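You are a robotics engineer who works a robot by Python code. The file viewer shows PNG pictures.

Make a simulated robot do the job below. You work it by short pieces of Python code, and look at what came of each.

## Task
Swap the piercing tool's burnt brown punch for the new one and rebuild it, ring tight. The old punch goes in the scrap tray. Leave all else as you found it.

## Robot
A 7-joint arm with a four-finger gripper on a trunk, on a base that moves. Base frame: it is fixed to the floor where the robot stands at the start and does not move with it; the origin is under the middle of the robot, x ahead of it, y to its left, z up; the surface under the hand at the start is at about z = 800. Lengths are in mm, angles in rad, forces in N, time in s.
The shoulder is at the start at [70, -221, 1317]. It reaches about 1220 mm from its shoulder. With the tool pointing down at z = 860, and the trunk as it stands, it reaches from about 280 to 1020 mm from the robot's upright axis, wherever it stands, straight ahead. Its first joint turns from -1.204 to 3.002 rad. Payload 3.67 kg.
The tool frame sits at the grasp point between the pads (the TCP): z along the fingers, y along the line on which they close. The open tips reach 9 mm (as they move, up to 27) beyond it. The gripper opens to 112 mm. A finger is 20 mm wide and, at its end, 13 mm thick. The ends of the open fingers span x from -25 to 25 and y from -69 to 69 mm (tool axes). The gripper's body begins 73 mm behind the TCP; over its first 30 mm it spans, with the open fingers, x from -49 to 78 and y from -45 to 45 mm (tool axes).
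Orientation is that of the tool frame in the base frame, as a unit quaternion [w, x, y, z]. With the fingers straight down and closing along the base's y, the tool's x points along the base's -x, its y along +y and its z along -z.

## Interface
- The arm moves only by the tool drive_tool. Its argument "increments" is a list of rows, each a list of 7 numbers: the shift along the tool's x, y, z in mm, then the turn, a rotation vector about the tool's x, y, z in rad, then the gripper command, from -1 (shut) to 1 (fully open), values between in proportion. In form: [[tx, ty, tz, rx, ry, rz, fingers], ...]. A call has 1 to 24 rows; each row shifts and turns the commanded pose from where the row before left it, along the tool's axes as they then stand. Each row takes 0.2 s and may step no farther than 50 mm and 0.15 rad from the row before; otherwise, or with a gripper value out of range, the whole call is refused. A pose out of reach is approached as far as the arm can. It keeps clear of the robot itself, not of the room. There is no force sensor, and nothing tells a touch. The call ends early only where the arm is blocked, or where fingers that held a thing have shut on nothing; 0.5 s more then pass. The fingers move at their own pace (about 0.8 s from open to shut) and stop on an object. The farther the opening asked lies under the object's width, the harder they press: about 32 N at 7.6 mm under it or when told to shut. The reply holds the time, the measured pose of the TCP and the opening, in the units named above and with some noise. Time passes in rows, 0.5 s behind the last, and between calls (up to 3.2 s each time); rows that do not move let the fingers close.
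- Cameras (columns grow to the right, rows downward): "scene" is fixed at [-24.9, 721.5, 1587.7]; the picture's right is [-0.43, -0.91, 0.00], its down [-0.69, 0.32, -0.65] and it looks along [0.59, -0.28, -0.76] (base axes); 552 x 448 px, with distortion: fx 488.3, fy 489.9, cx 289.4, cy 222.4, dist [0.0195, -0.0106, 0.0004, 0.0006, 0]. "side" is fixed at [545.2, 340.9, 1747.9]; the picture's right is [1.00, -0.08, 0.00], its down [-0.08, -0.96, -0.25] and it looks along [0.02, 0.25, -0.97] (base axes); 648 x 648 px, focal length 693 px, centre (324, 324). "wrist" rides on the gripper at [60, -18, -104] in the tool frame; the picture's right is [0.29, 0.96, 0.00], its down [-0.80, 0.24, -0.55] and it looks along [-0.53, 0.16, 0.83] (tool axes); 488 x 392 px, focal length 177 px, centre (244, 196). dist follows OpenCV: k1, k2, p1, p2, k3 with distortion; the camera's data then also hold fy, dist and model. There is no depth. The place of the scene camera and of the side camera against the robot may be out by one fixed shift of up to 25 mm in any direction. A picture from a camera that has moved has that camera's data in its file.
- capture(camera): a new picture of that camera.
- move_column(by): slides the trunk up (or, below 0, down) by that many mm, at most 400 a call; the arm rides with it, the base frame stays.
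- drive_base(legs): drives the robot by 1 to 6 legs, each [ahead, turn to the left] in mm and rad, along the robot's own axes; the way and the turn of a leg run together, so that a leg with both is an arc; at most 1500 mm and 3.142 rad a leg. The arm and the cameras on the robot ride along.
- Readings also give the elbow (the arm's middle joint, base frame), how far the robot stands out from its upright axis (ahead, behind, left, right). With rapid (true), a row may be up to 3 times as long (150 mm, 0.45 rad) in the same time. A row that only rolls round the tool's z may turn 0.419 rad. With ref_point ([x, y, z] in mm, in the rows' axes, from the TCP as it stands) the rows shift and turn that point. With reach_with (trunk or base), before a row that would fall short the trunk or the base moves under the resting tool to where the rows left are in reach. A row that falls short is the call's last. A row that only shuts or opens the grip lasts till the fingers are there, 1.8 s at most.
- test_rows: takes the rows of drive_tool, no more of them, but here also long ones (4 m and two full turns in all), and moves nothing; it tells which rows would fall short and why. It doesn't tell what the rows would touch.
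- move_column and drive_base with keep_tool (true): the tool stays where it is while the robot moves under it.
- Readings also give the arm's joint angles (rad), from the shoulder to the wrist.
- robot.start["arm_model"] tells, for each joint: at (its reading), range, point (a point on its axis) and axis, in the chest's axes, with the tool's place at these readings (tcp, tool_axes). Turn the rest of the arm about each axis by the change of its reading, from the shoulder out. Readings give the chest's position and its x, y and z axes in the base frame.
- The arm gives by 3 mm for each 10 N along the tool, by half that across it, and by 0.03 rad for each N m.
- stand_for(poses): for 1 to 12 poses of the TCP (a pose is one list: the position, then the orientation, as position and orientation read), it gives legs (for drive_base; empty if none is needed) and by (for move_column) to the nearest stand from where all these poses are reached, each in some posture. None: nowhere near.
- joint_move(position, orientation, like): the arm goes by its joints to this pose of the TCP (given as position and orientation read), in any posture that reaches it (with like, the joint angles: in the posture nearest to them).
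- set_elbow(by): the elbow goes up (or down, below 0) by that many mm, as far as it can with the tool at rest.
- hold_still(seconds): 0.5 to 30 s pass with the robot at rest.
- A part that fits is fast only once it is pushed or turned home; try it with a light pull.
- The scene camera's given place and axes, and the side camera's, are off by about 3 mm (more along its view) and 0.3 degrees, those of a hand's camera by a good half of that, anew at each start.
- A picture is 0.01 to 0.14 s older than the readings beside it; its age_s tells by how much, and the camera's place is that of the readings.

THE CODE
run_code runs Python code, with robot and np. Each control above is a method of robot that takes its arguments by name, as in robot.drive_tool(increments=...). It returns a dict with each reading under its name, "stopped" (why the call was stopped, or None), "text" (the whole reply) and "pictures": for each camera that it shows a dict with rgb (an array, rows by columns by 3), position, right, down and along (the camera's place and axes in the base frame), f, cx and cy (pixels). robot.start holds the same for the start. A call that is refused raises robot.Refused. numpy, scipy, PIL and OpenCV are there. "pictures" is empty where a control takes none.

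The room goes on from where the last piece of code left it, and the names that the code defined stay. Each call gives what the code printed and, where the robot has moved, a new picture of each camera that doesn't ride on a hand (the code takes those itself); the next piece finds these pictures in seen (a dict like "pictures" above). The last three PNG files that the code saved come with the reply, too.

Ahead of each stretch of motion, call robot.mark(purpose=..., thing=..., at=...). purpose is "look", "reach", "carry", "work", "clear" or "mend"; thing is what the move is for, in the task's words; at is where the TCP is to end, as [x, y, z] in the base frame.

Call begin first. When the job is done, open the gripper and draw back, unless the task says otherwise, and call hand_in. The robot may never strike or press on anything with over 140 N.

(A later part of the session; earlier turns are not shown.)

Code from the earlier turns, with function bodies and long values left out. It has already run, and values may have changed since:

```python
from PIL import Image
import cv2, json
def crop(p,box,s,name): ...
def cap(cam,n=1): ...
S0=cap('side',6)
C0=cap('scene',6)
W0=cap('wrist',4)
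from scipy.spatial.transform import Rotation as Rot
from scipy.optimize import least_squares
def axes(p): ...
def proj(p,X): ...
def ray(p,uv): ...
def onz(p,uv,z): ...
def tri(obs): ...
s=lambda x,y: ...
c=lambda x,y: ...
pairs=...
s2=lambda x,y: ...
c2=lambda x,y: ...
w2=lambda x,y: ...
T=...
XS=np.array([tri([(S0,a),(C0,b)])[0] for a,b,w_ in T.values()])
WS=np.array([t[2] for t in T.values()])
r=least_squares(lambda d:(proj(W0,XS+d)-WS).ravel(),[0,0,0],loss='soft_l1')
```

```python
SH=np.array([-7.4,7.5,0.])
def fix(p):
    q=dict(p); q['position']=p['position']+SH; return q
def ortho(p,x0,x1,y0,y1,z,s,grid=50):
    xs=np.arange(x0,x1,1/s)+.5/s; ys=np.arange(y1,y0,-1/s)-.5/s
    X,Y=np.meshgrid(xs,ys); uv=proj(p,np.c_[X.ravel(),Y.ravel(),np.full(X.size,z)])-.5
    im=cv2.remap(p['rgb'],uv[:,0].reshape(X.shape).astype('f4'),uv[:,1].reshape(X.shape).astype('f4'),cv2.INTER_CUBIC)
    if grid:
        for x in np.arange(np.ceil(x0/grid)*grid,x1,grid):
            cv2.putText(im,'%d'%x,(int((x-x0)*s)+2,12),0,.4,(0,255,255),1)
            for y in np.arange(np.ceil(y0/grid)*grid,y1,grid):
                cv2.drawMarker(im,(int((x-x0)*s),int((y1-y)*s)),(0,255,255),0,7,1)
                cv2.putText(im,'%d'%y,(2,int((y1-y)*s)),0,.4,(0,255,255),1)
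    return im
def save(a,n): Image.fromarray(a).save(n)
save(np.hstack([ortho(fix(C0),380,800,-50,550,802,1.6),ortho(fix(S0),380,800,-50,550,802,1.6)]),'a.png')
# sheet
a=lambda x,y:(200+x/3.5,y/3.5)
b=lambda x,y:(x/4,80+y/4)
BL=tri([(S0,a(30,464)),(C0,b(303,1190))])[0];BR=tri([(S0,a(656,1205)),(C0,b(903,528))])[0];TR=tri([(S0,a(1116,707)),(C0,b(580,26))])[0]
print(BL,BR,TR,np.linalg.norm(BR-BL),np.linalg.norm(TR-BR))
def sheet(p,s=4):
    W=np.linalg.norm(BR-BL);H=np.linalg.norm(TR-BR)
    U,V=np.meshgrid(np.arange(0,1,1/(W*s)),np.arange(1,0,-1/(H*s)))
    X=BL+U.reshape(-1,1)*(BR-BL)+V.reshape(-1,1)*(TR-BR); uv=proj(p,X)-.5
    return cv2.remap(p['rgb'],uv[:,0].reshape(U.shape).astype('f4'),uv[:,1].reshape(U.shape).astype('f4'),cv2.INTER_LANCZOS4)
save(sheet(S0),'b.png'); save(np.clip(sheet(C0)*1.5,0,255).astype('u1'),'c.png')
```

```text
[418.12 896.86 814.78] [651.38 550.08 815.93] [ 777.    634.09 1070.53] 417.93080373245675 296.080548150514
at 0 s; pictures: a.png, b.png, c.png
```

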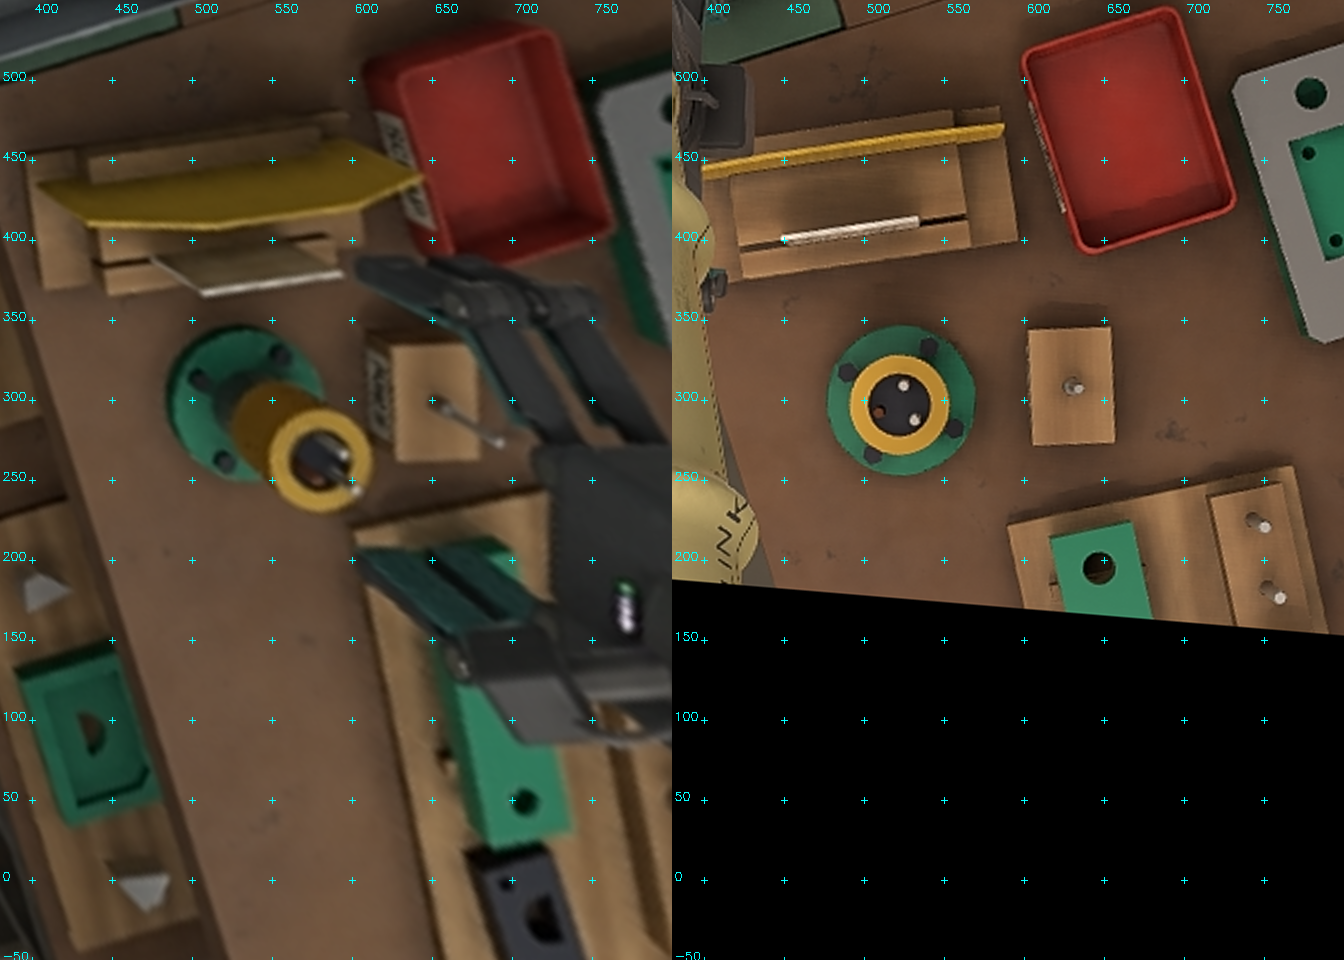

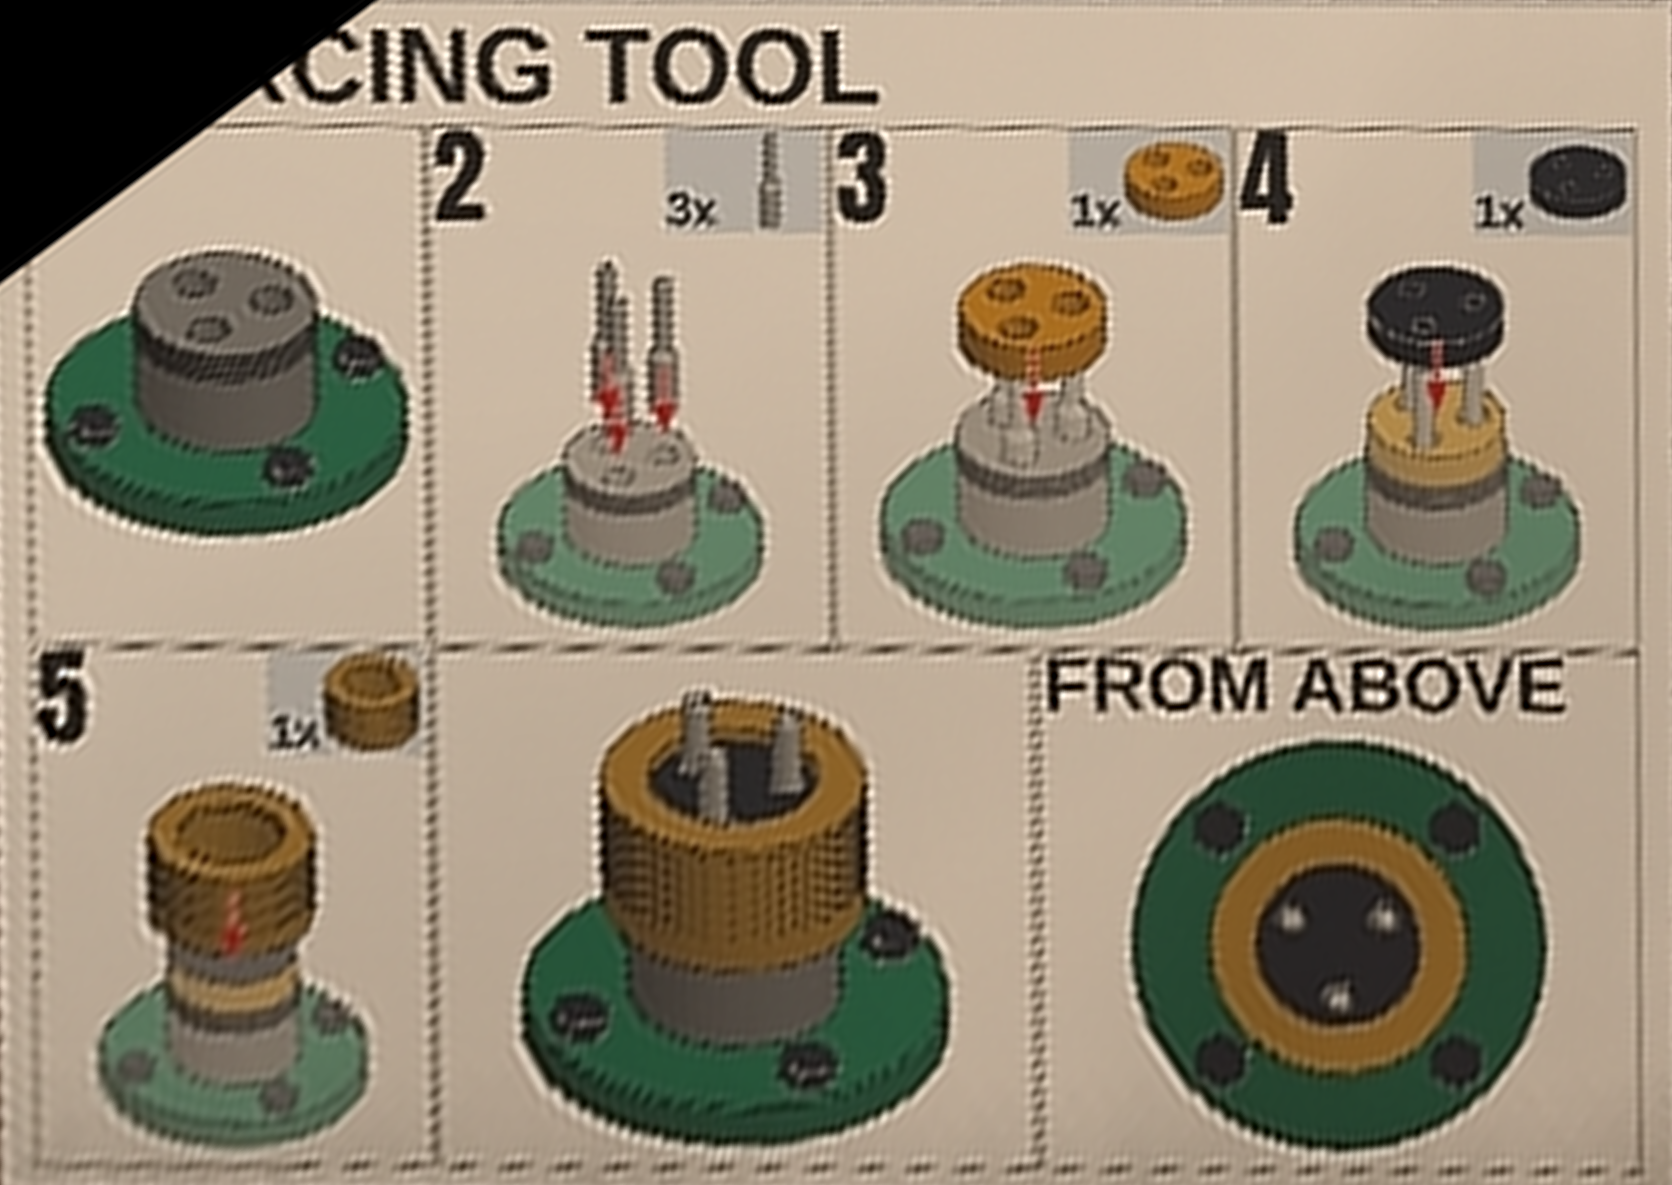

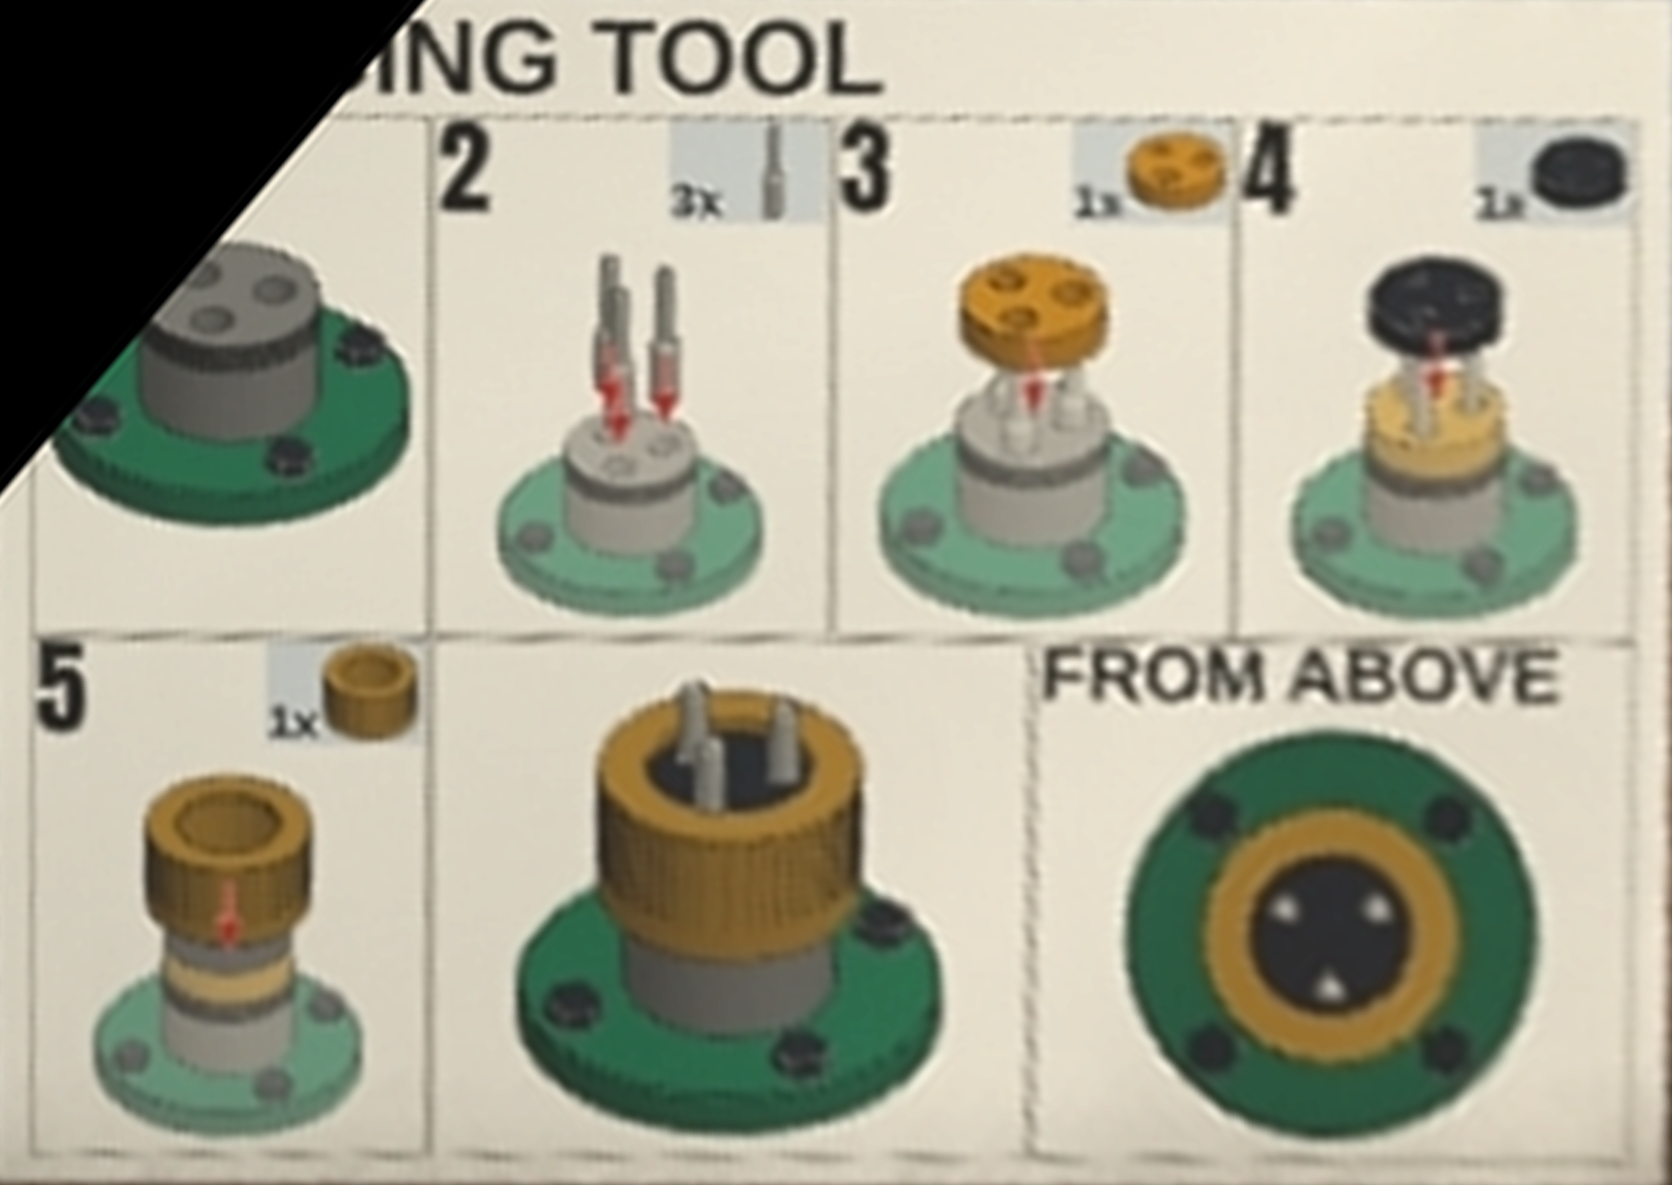

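```python
R0=np.diag([-1.,1,-1])
def RY(psi,tilt=0.): return Rot.from_euler('z',psi).as_matrix()@R0@Rot.from_euler('y',tilt).as_matrix()
def Rq(q): return Rot.from_quat([q[1],q[2],q[3],q[0]]).as_matrix()
def G(w): return float(np.clip(w/56-1,-1,1))
cmd={'p':np.array(robot.start['position'],float),'psi':0.,'tilt':0.,'w':112.}
last=robot.start; LOG=[]
def mkrows(states):
    p=cmd['p'].copy();R=RY(cmd['psi'],cmd['tilt']);rows=[]
    for st in states:
        R2=RY(st[3],st[4]); rows.append([*map(float,R.T@(st[:3]-p)),*map(float,Rot.from_matrix(R.T@R2).as_rotvec()),G(st[5])]); p=np.array(st[:3]);R=R2
    return rows
def cur(): return np.r_[cmd['p'],cmd['psi'],cmd['tilt'],cmd['w']]
def seg(a,b,v=40,om=.14,n=None,ease=True):
    a=np.array(a,float);b=np.array(b,float);d=np.linalg.norm(b[:3]-a[:3]);t=np.hypot(*(b[3:5]-a[3:5]))
    m=n or max(1,int(np.ceil(max(d/v,t/om)-1e-9)))
    w=np.ones(m)
    if ease and m>=3 and n is None: w=np.r_[.5,np.ones(m-1),.5]
    u=np.cumsum(w)/w.sum()
    return [a+(b-a)*x for x in u]
def show(r):
    R=Rq(r['orientation']); e=Rot.from_matrix(R@RY(cmd['psi'],cmd['tilt']).T).as_rotvec()
    print('t',r['t'],'stop',r['stopped'],'pos',r['position'],'err',np.array(r['position'])-cmd['p'],'rot err mrad',e*1000,'w',r['width'],'q',r['joint angles'])
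def run(states,**kw):
    global last
    for i in range(0,len(states),24):
        ch=states[i:i+24]; r=robot.drive_tool(increments=mkrows(ch),**kw); st=ch[-1]
        cmd.update(p=np.array(st[:3],float),psi=st[3],tilt=st[4],w=st[5]); last=r; LOG.append((cur(),{k:v for k,v in r.items() if k!='pictures'})); show(r)
        if r['stopped']: print(r['text']); break
    return r
tgt=[524.5,302,945,-1.1,0,86]
st=seg(cur(),tgt)
print(robot.test_rows(increments=mkrows([np.array(x,float) for x in [tgt,[524.5,302,872,-1.1,0,86],[524.5,302,872,1,0,86],[524.5,302,872,3,0,86],[524.5,302,872,4.2,0,86]]]))['text'])
robot.mark(purpose='reach',thing='ring',at=[524.5,302,872])
r=run(st); print(r['text'],list(r['pictures']))
W1=cap('wrist',6); print({k:v for k,v in W1.items() if k!='rgb'})
crop(W1,(0,0,488,392),2.5,'a.png')
```

```text
every row is in reach
t 2.2 stop None pos [524.4, 301.8, 946.2] err [-0.1 -0.2  1.2] rot err mrad [ 6.55  3.02 -5.54] w 87.5 q [1.993, -0.281, 0.895, 1.721, -1.143, -0.775, 2.779]
t: 2.2
position: [524.4, 301.8, 946.2]
orientation: [-0.003, 0.525, 0.851, 0.002]
width: 87.5
joint angles: [1.993, -0.281, 0.895, 1.721, -1.143, -0.775, 2.779]
elbow: [529.9, -47.0, 1497.5]
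joints allow a turn about the tool's z of: [0.175, -5.76]
trunk travel left (down, up): [-765.0, 75.0]
robot x, y, heading: [-0.5, -1.2, 0.003]
stands out: [621.0, 280.0, 371.0, 304.0]
chest position: [1.2, 0.2, 1317.8]
chest axes: [[1.0, 0.0001, -0.0001], [-0.0001, 1.0, 0.0], [0.0001, 0.0, 1.0]] []
{'position': array([ 481.7,  346.3, 1050.7]), 'right': array([0.73, 0.69, 0.  ]), 'down': array([ 0.57, -0.61,  0.55]), 'along': array([ 0.38, -0.4 , -0.84]), 'f': 176.7, 'cx': 244.0, 'cy': 196.0, 'age_s': 0.102}
at 2 s; pictures: scene, side, a.png
```

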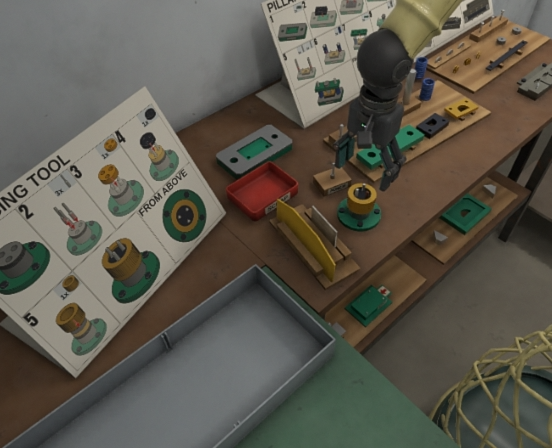

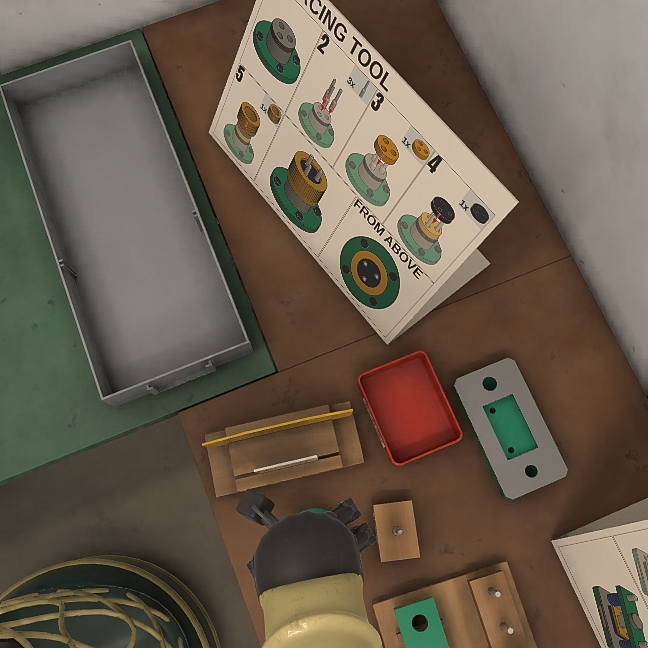

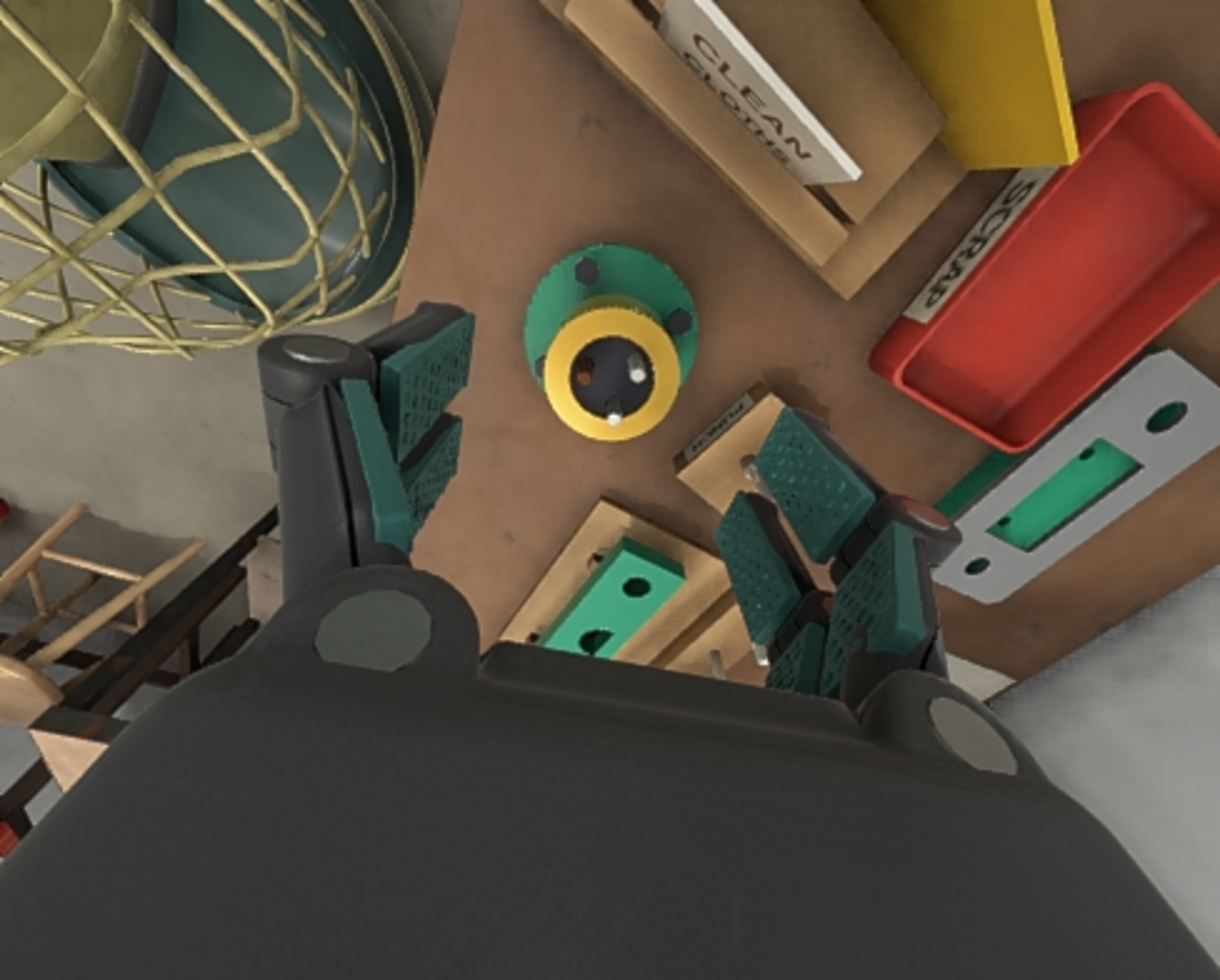

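```python
from scipy.ndimage import map_coordinates, gaussian_filter
for i in range(4):
    p=robot.capture(camera='wrist')['pictures']['wrist']; print(p['position'],p['along']*1000,p['right']*1000)
S1=cap('side',6);C1=cap('scene',6)
def circ(c,r,n=72,a0=0,a1=2*np.pi):
    a=np.linspace(a0,a1,n,endpoint=False); return np.c_[c[0]+r*np.cos(a),c[1]+r*np.sin(a),np.full(n,c[2])]
def over(p,box,s,name,pts=(),gain=1.,gamma=1.):
    im=Image.fromarray(p['rgb']).crop(box); im=np.array(im.resize((int(im.width*s),int(im.height*s)),Image.BICUBIC))
    im=np.clip(255*(im/255.)**gamma*gain,0,255).astype('u1')
    cols=[(255,0,0),(0,255,255),(255,0,255),(0,255,0),(255,255,255),(80,80,255)]
    for i,X in enumerate(pts):
        for u,v in proj(p,X): cv2.circle(im,(int((u-box[0])*s),int((v-box[1])*s)),1,cols[i%6],-1)
    if name: save(im,name)
    return im
def samp(img,uv): return map_coordinates(img,[uv[:,1]-.5,uv[:,0]-.5],order=1,mode='nearest')
def edges(p,ch,c,r,sign,rng=3,n=72,a0=0,a1=2*np.pi,thr=0):
    out=[];t=np.linspace(-rng,rng,61)
    for a in np.linspace(a0,a1,n,endpoint=False):
        X=np.c_[c[0]+(r+t)*np.cos(a),c[1]+(r+t)*np.sin(a),np.full(61,c[2])];uv=proj(p,X)
        v=samp(ch,uv); step=np.linalg.norm(uv[-1]-uv[0])/60
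        g=np.gradient(gaussian_filter(v,.6/step,mode='nearest'))*sign/step;i=np.argmax(g)
        if 2<i<58 and g[i]>thr:
            d=.5*(g[i-1]-g[i+1])/(g[i-1]-2*g[i]+g[i+1]-1e-9); out.append(uv[i]+d*(uv[i+1]-uv[i]))
    return np.array(out)
def fitc(p,uv,z,r=None):
    X=np.array([onz(p,q,z) for q in uv])[:,:2];m=X.mean(0)
    f=least_squares(lambda a:np.hypot(*(X-a[:2]).T)-(r or a[2]),[*m,np.hypot(*(X-m).T).mean()],loss='cauchy',f_scale=.25)
    return np.r_[f.x,np.median(abs(f.fun)),len(uv)]
yel=lambda p:p['rgb'][...,0].astype(float)
for p in (W1,fix(S0),fix(C0)):
    eo=edges(p,yel(p),[524.5,302,872],29,-1);ei=edges(p,yel(p),[524.5,302,872],18,1)
    for z in (868,872): print(z,fitc(p,eo,z),fitc(p,ei,z))
over(W1,(170,90,330,230),7,'a.png',[circ([524.5,302,872],29),circ([524.5,302,872],18),circ([524.5,302,814],46)])
over(fix(C1),(320,110,420,240),9,'b.png',[circ([524.5,302,872],29),circ([524.5,302,838],29),circ([524.5,302,814],46),circ([524.5,302,805],46)],gamma=.7)
```

```text
[ 481.7  346.3 1050.7] [ 378.1 -397.6 -836.1] [726.1 687.6   1.3]
[ 481.7  346.3 1050.7] [ 378.1 -397.6 -836.1] [726.1 687.6   1.3]
[ 481.7  346.3 1050.7] [ 378.1 -397.6 -836.1] [726.1 687.6   1.3]
[ 481.7  346.3 1050.7] [ 378.1 -397.6 -836.1] [726.1 687.6   1.3]
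868 [526.43 300.67  28.86   0.08  72.  ] [526.44 300.66  18.09   0.07  72.  ]
872 [525.45 301.67  28.23   0.08  72.  ] [525.46 301.66  17.69   0.06  72.  ]
868 [523.3  300.53  28.94   0.12  72.  ] [523.25 300.47  18.25   0.08  72.  ]
872 [523.36 300.75  28.81   0.12  72.  ] [523.31 300.69  18.16   0.08  72.  ]
868 [528.61 300.95  29.07   0.14  72.  ] [528.69 300.93  18.09   0.11  71.  ]
872 [525.49 303.33  28.91   0.14  72.  ] [525.57 303.31  17.99   0.11  71.  ]
at 2 s; pictures: a.png, b.png
```

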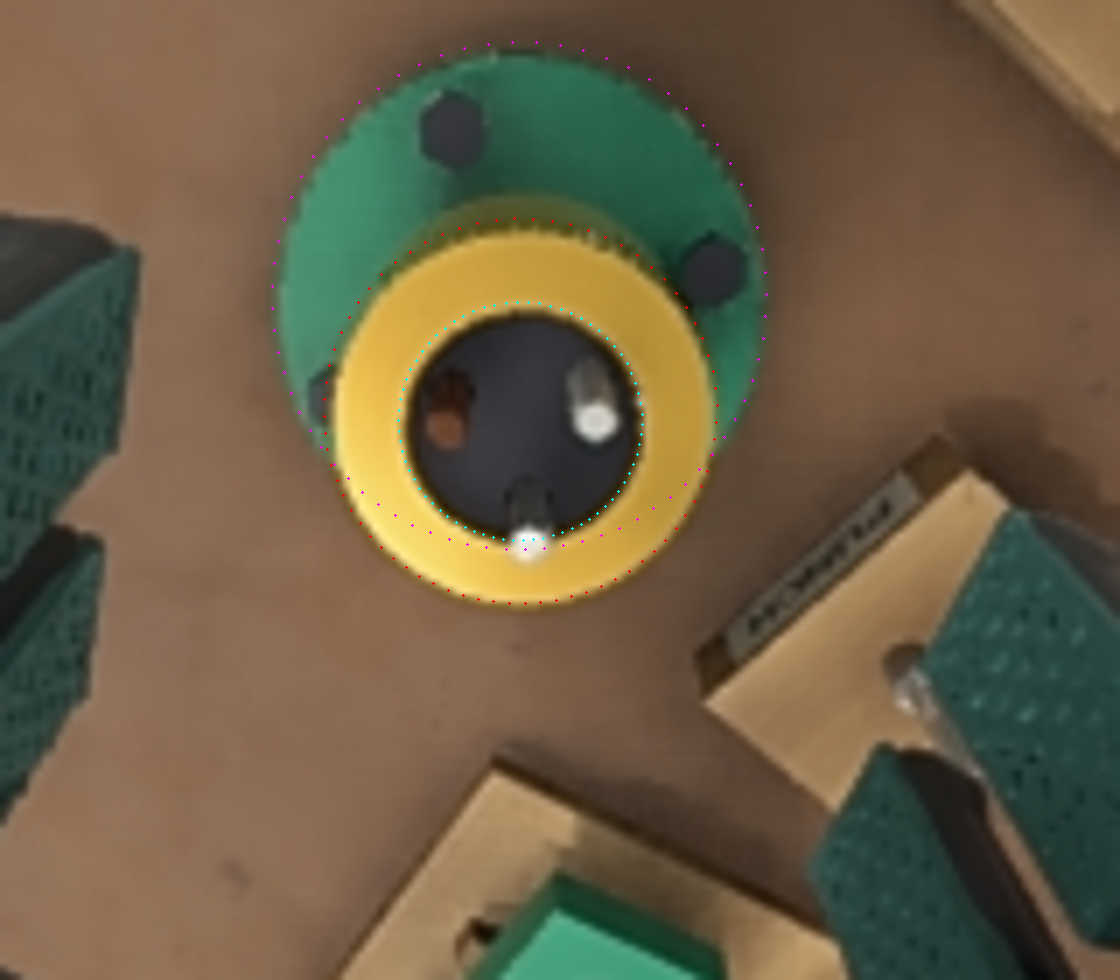

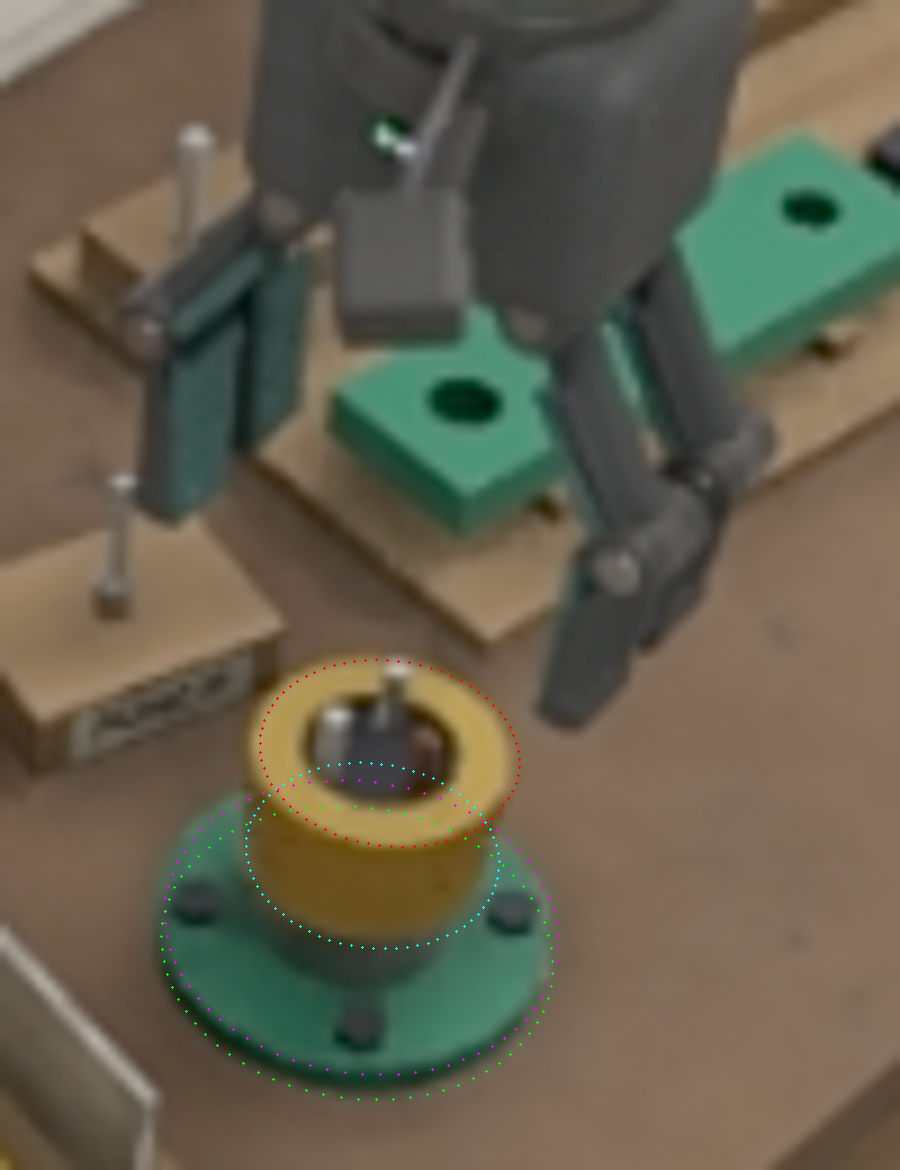

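```python
def intool(p,r):
    R=Rq(r['orientation']); q=dict(p); q['position']=R.T@(p['position']-np.array(r['position']))
    for k in('right','down','along'): q[k]=R.T@p[k]
    return q
np.set_printoptions(precision=3)
for p,r in((W0,robot.start),(W1,last)):
    q=intool(p,r); print(q['position'],q['right'],q['down'],q['along'])
q=intool(W1,last)
uv=np.array([(138,252),(118,452),(103,542),(90,690),(1012,510),(925,668),(885,745),(812,870)])/7+[170,90]
for z in (14,17,20):
    X=np.array([onz(q,u,z) for u in uv]); print(z,X[:,:2].T,X.mean(0))
over(W1,(150,100,390,290),5,'a.png',gamma=.7)
over(W0,(70,100,430,300),4,'b.png',gamma=.7)
```

```text
[  60.2  -18.2 -105.3] [ 0.288  0.958 -0.001] [-0.796  0.239 -0.556] [-0.532  0.161  0.831]
[  59.679  -18.17  -104.077] [0.289 0.957 0.001] [-0.797  0.241 -0.554] [-0.531  0.159  0.832]
14 [[ 25.541   5.974  -4.253 -22.791  26.125   6.729  -3.842 -23.297]
 [-44.027 -43.556 -43.91  -43.317  44.414  44.549  44.887  44.55 ]] [ 1.273  0.449 14.   ]
17 [[ 24.674   4.609  -5.877 -24.887  25.273   5.384  -5.456 -25.405]
 [-44.684 -44.201 -44.564 -43.955  46.004  46.143  46.489  46.143]] [-0.211  0.922 17.   ]
20 [[ 23.806   3.245  -7.502 -26.982  24.42    4.039  -7.07  -27.513]
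 [-45.341 -44.846 -45.218 -44.594  47.594  47.736  48.091  47.737]] [-1.695  1.395 20.   ]
at 2 s; pictures: a.png, b.png
```

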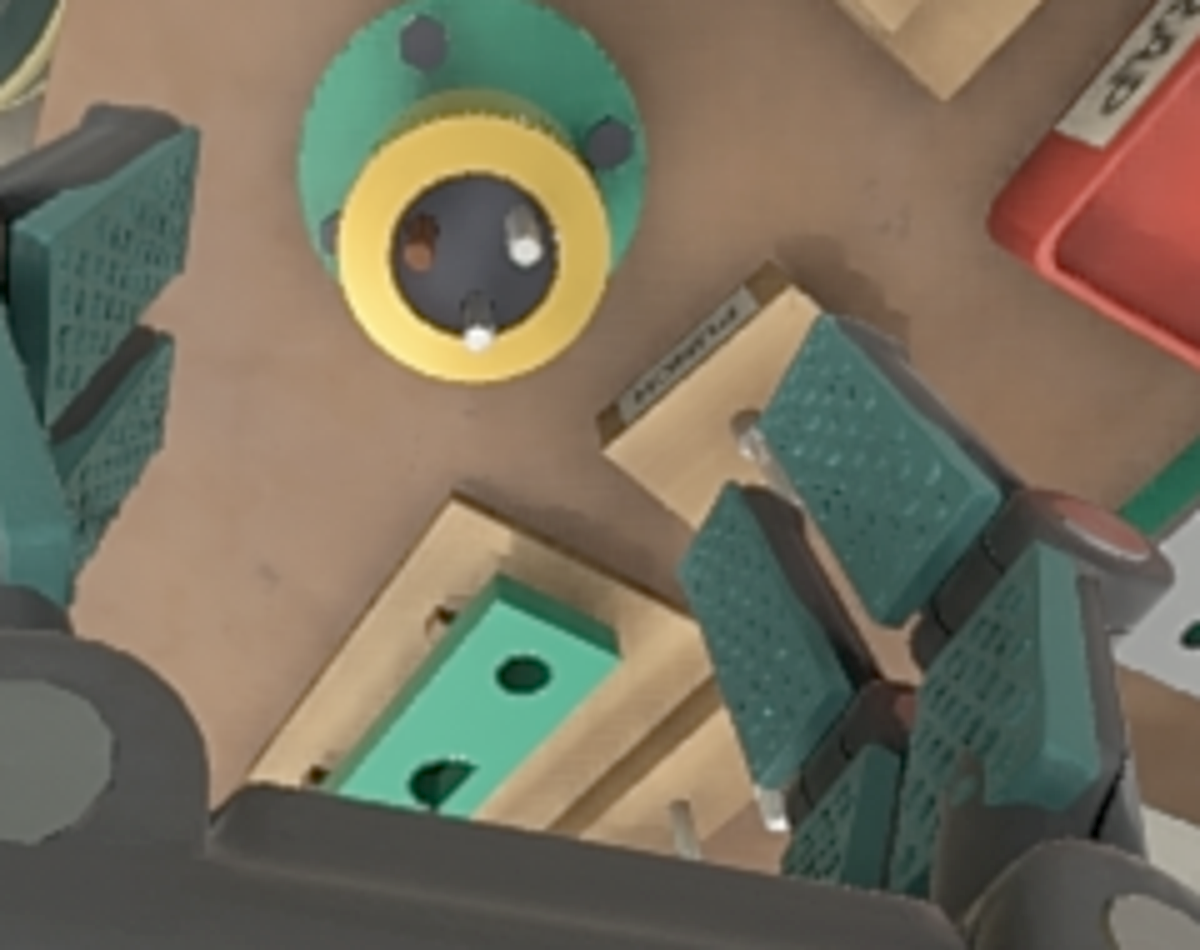

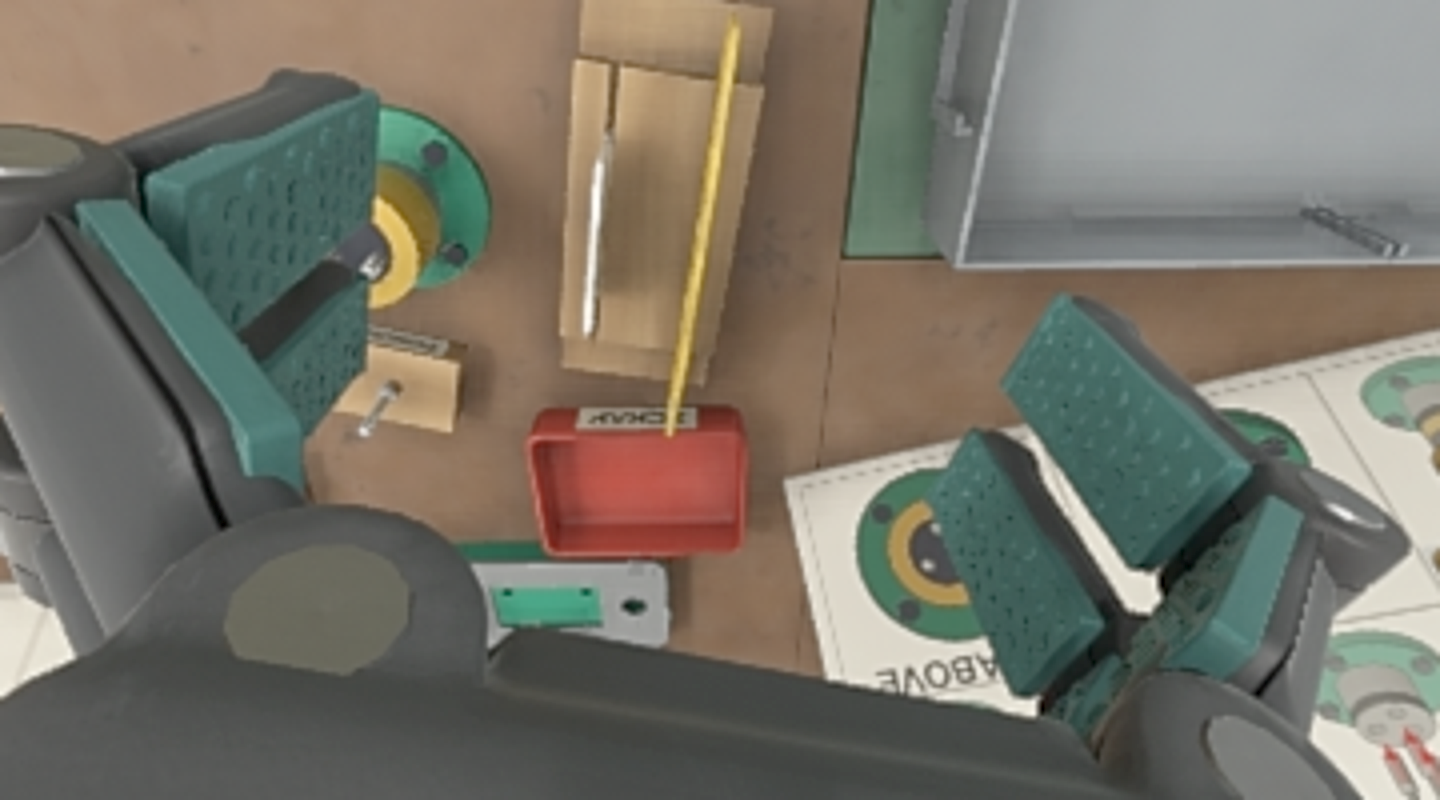

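```python
robot.mark(purpose='reach',thing='ring',at=[525.8,300.4,866])
WS=[(W1,last)]
r=run(seg(cur(),[525.8,300.4,866,-1.1,0,76],v=30))
W2=cap('wrist',6);WS.append((W2,last))
def ringfit(p,c,ro=28.9,ri=18.1,rng=3):
    ei=edges(p,yel(p),c,ri,1,rng=rng);eo=edges(p,yel(p),c,ro,-1,rng=rng)
    return eo,ei
eo,ei=ringfit(W2,[526,300.5,868])
for z in (866,868,870): print(z,fitc(W2,eo,z),fitc(W2,ei,z))
q=intool(W2,last);print(q['position'],q['right'],q['along'])
over(W2,(150,100,390,290),5,'a.png',[circ([526,300.5,868],29)],gamma=.8)
```

```text
t 3.5 stop None pos [526.4, 299.6, 868.1] err [ 0.6 -0.8  2.1] rot err mrad [ 0.     0.    -1.082] w 77.1 q [1.892, -0.337, 0.805, 1.66, -1.21, -0.712, 2.803]
866 [526.12  300.797  29.711   0.079  72.   ] [526.076 300.988  18.761   0.067  72.   ]
868 [525.315 301.628  29.158   0.077  72.   ] [525.273 301.815  18.412   0.065  72.   ]
870 [524.51  302.459  28.605   0.076  72.   ] [524.469 302.641  18.063   0.064  72.   ]
[  60.529  -18.058 -105.3  ] [ 0.289  0.957 -0.   ] [-0.53   0.16   0.832]
at 3 s; pictures: scene, side, a.png
```

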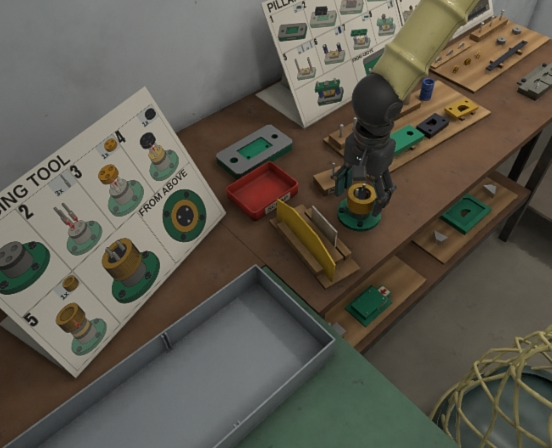

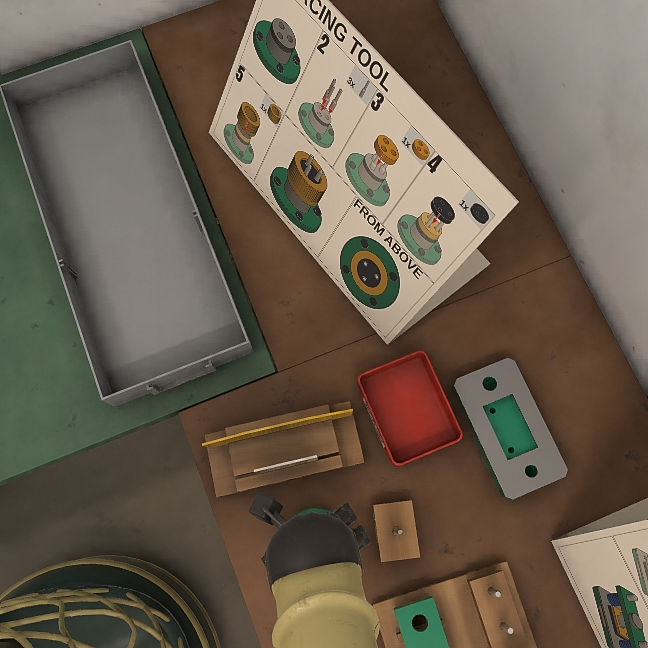

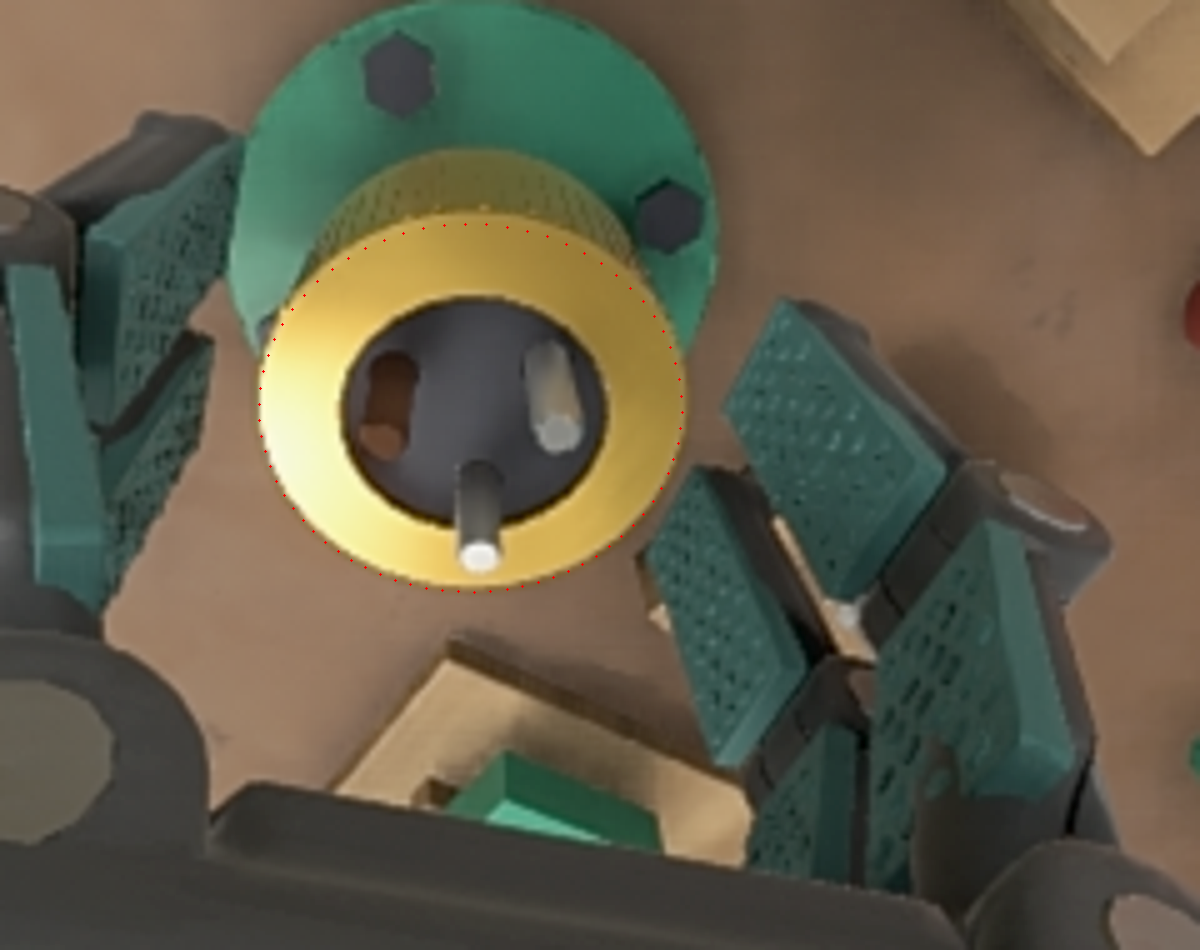

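```python
robot.mark(purpose='work',thing='ring',at=[525,301,866])
a=np.array([524.8,301.0,865.5,-1.1,0,0])
st=[a,a.copy()]+seg(a,[524.8,301,866.3,1.1,0,0],om=.14)
print(len(st))
r=run(st)
W3=cap('wrist',6);WS.append((W3,last))
eo,ei=ringfit(W3,[525,301.5,869])
for z in (868,870,872): print(z,fitc(W3,eo,z),fitc(W3,ei,z))
q=intool(W3,last);print(q['position'],q['right'],q['along'])
over(W3,(130,70,390,290),5,'a.png',[circ([525,301.5,869],29)],gamma=.8)
```

```text
19
t 7.6 stop None pos [526.3, 302.2, 868.1] err [1.5 1.2 1.8] rot err mrad [ 4.839 -4.068 -4.418] w 55.4 q [1.735, -0.211, 0.96, 1.663, -1.447, -0.916, 0.691]
868 [525.047 300.439  29.167   0.081  72.   ] [525.06  300.321  18.443   0.054  72.   ]
870 [524.844 299.262  28.611   0.079  72.   ] [524.858 299.147  18.092   0.052  72.   ]
872 [524.641 298.086  28.056   0.078  72.   ] [524.655 297.974  17.741   0.051  72.   ]
[  61.261  -18.621 -105.253] [0.286 0.958 0.002] [-0.531  0.157  0.833]
at 8 s; pictures: scene, side, a.png
```

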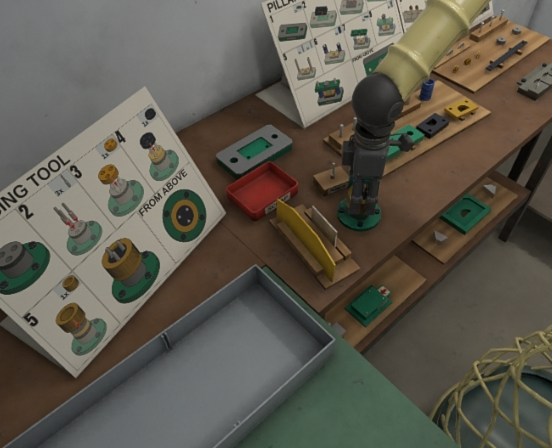

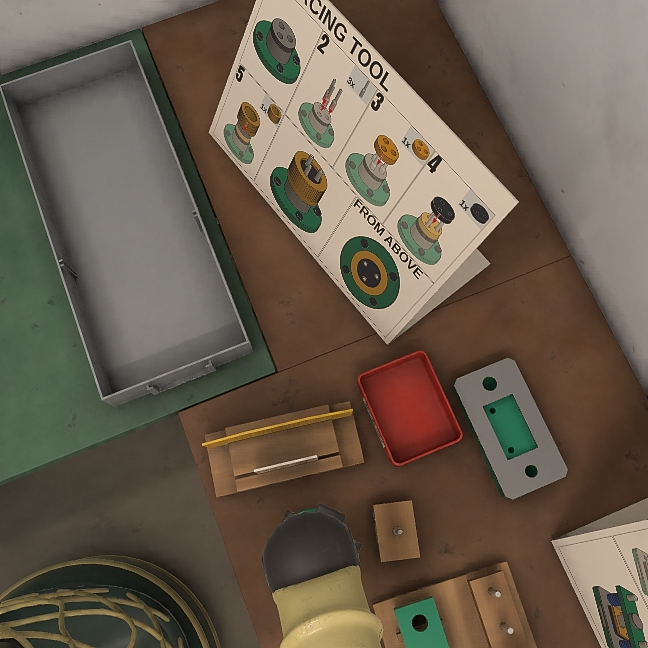

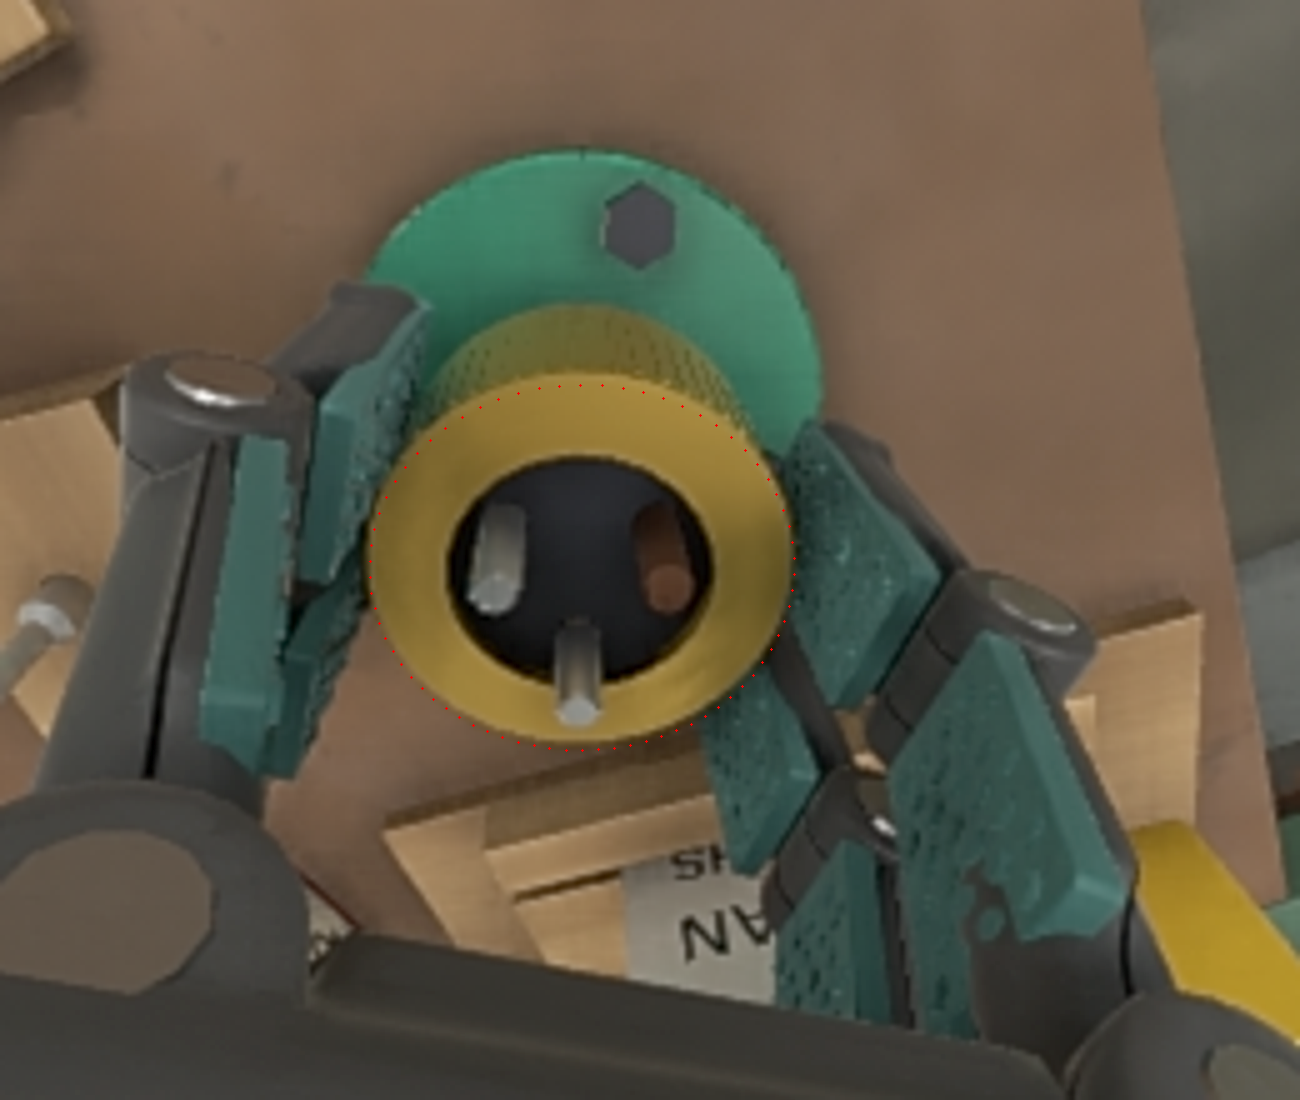

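```python
robot.mark(purpose='work',thing='ring',at=[525,301,869])
r=run(seg(cur(),[524.8,300.8,869,4.4,0,0],om=.145,ease=False))
print(r['text'])
W4=cap('wrist',6);WS.append((W4,last))
eo,ei=ringfit(W4,[525,301.5,871],rng=4)
for z in (868,870,872): print(z,fitc(W4,eo,z),fitc(W4,ei,z))
q=intool(W4,last);print(q['position'],q['right'],q['along'])
over(W4,(130,70,390,290),5,'a.png',[circ([525,301.5,869],29)],gamma=.8)
grn=lambda p:p['rgb'][...,1].astype(float)-p['rgb'][...,0]
for p,r in WS:
    e=edges(p,grn(p),[525.5,301,810],45,-1,rng=4,thr=12); print(fitc(p,e,810),p['position'][2])
```

```text
t 12.5 stop None pos [524.3, 300.5, 871.1] err [-0.5 -0.3  2.1] rot err mrad [-1.177  1.617  1.391] w 55.4 q [1.662, -0.166, 1.03, 1.662, -1.518, -1.011, -2.616]
t: 12.5
position: [524.3, 300.5, 871.1]
orientation: [0.0, 0.808, 0.589, -0.001]
width: 55.4
joint angles: [1.662, -0.166, 1.03, 1.662, -1.518, -1.011, -2.616]
elbow: [574.6, -103.8, 1345.9]
joints allow a turn about the tool's z of: [5.585, -0.349]
trunk travel left (down, up): [-765.0, 75.0]
robot x, y, heading: [-0.5, -1.2, 0.003]
stands out: [654.0, 280.0, 389.0, 300.0]
chest position: [0.8, -0.6, 1318.3]
chest axes: [[1.0, -0.0001, -0.0003], [0.0001, 1.0, 0.0001], [0.0003, -0.0001, 1.0]]
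868 [525.832 299.834  29.558   0.07   72.   ] [525.874 299.939  18.653   0.064  72.   ]
870 [525.83  301.013  29.003   0.069  72.   ] [525.871 301.116  18.303   0.063  72.   ]
872 [525.827 302.192  28.448   0.068  72.   ] [525.868 302.292  17.953   0.062  72.   ]
[  59.382  -17.792 -103.475] [ 0.289  0.957 -0.   ] [-0.53   0.16   0.833]
[526.374 300.334  46.287   0.13   50.   ] 1050.7
[525.185 301.432  46.802   0.127  39.   ] 973.4
[525.124 299.478  46.149   0.048  28.   ] 973.0
[525.76  300.994  46.551   0.055  28.   ] 974.5
at 12 s; pictures: scene, side, a.png
```

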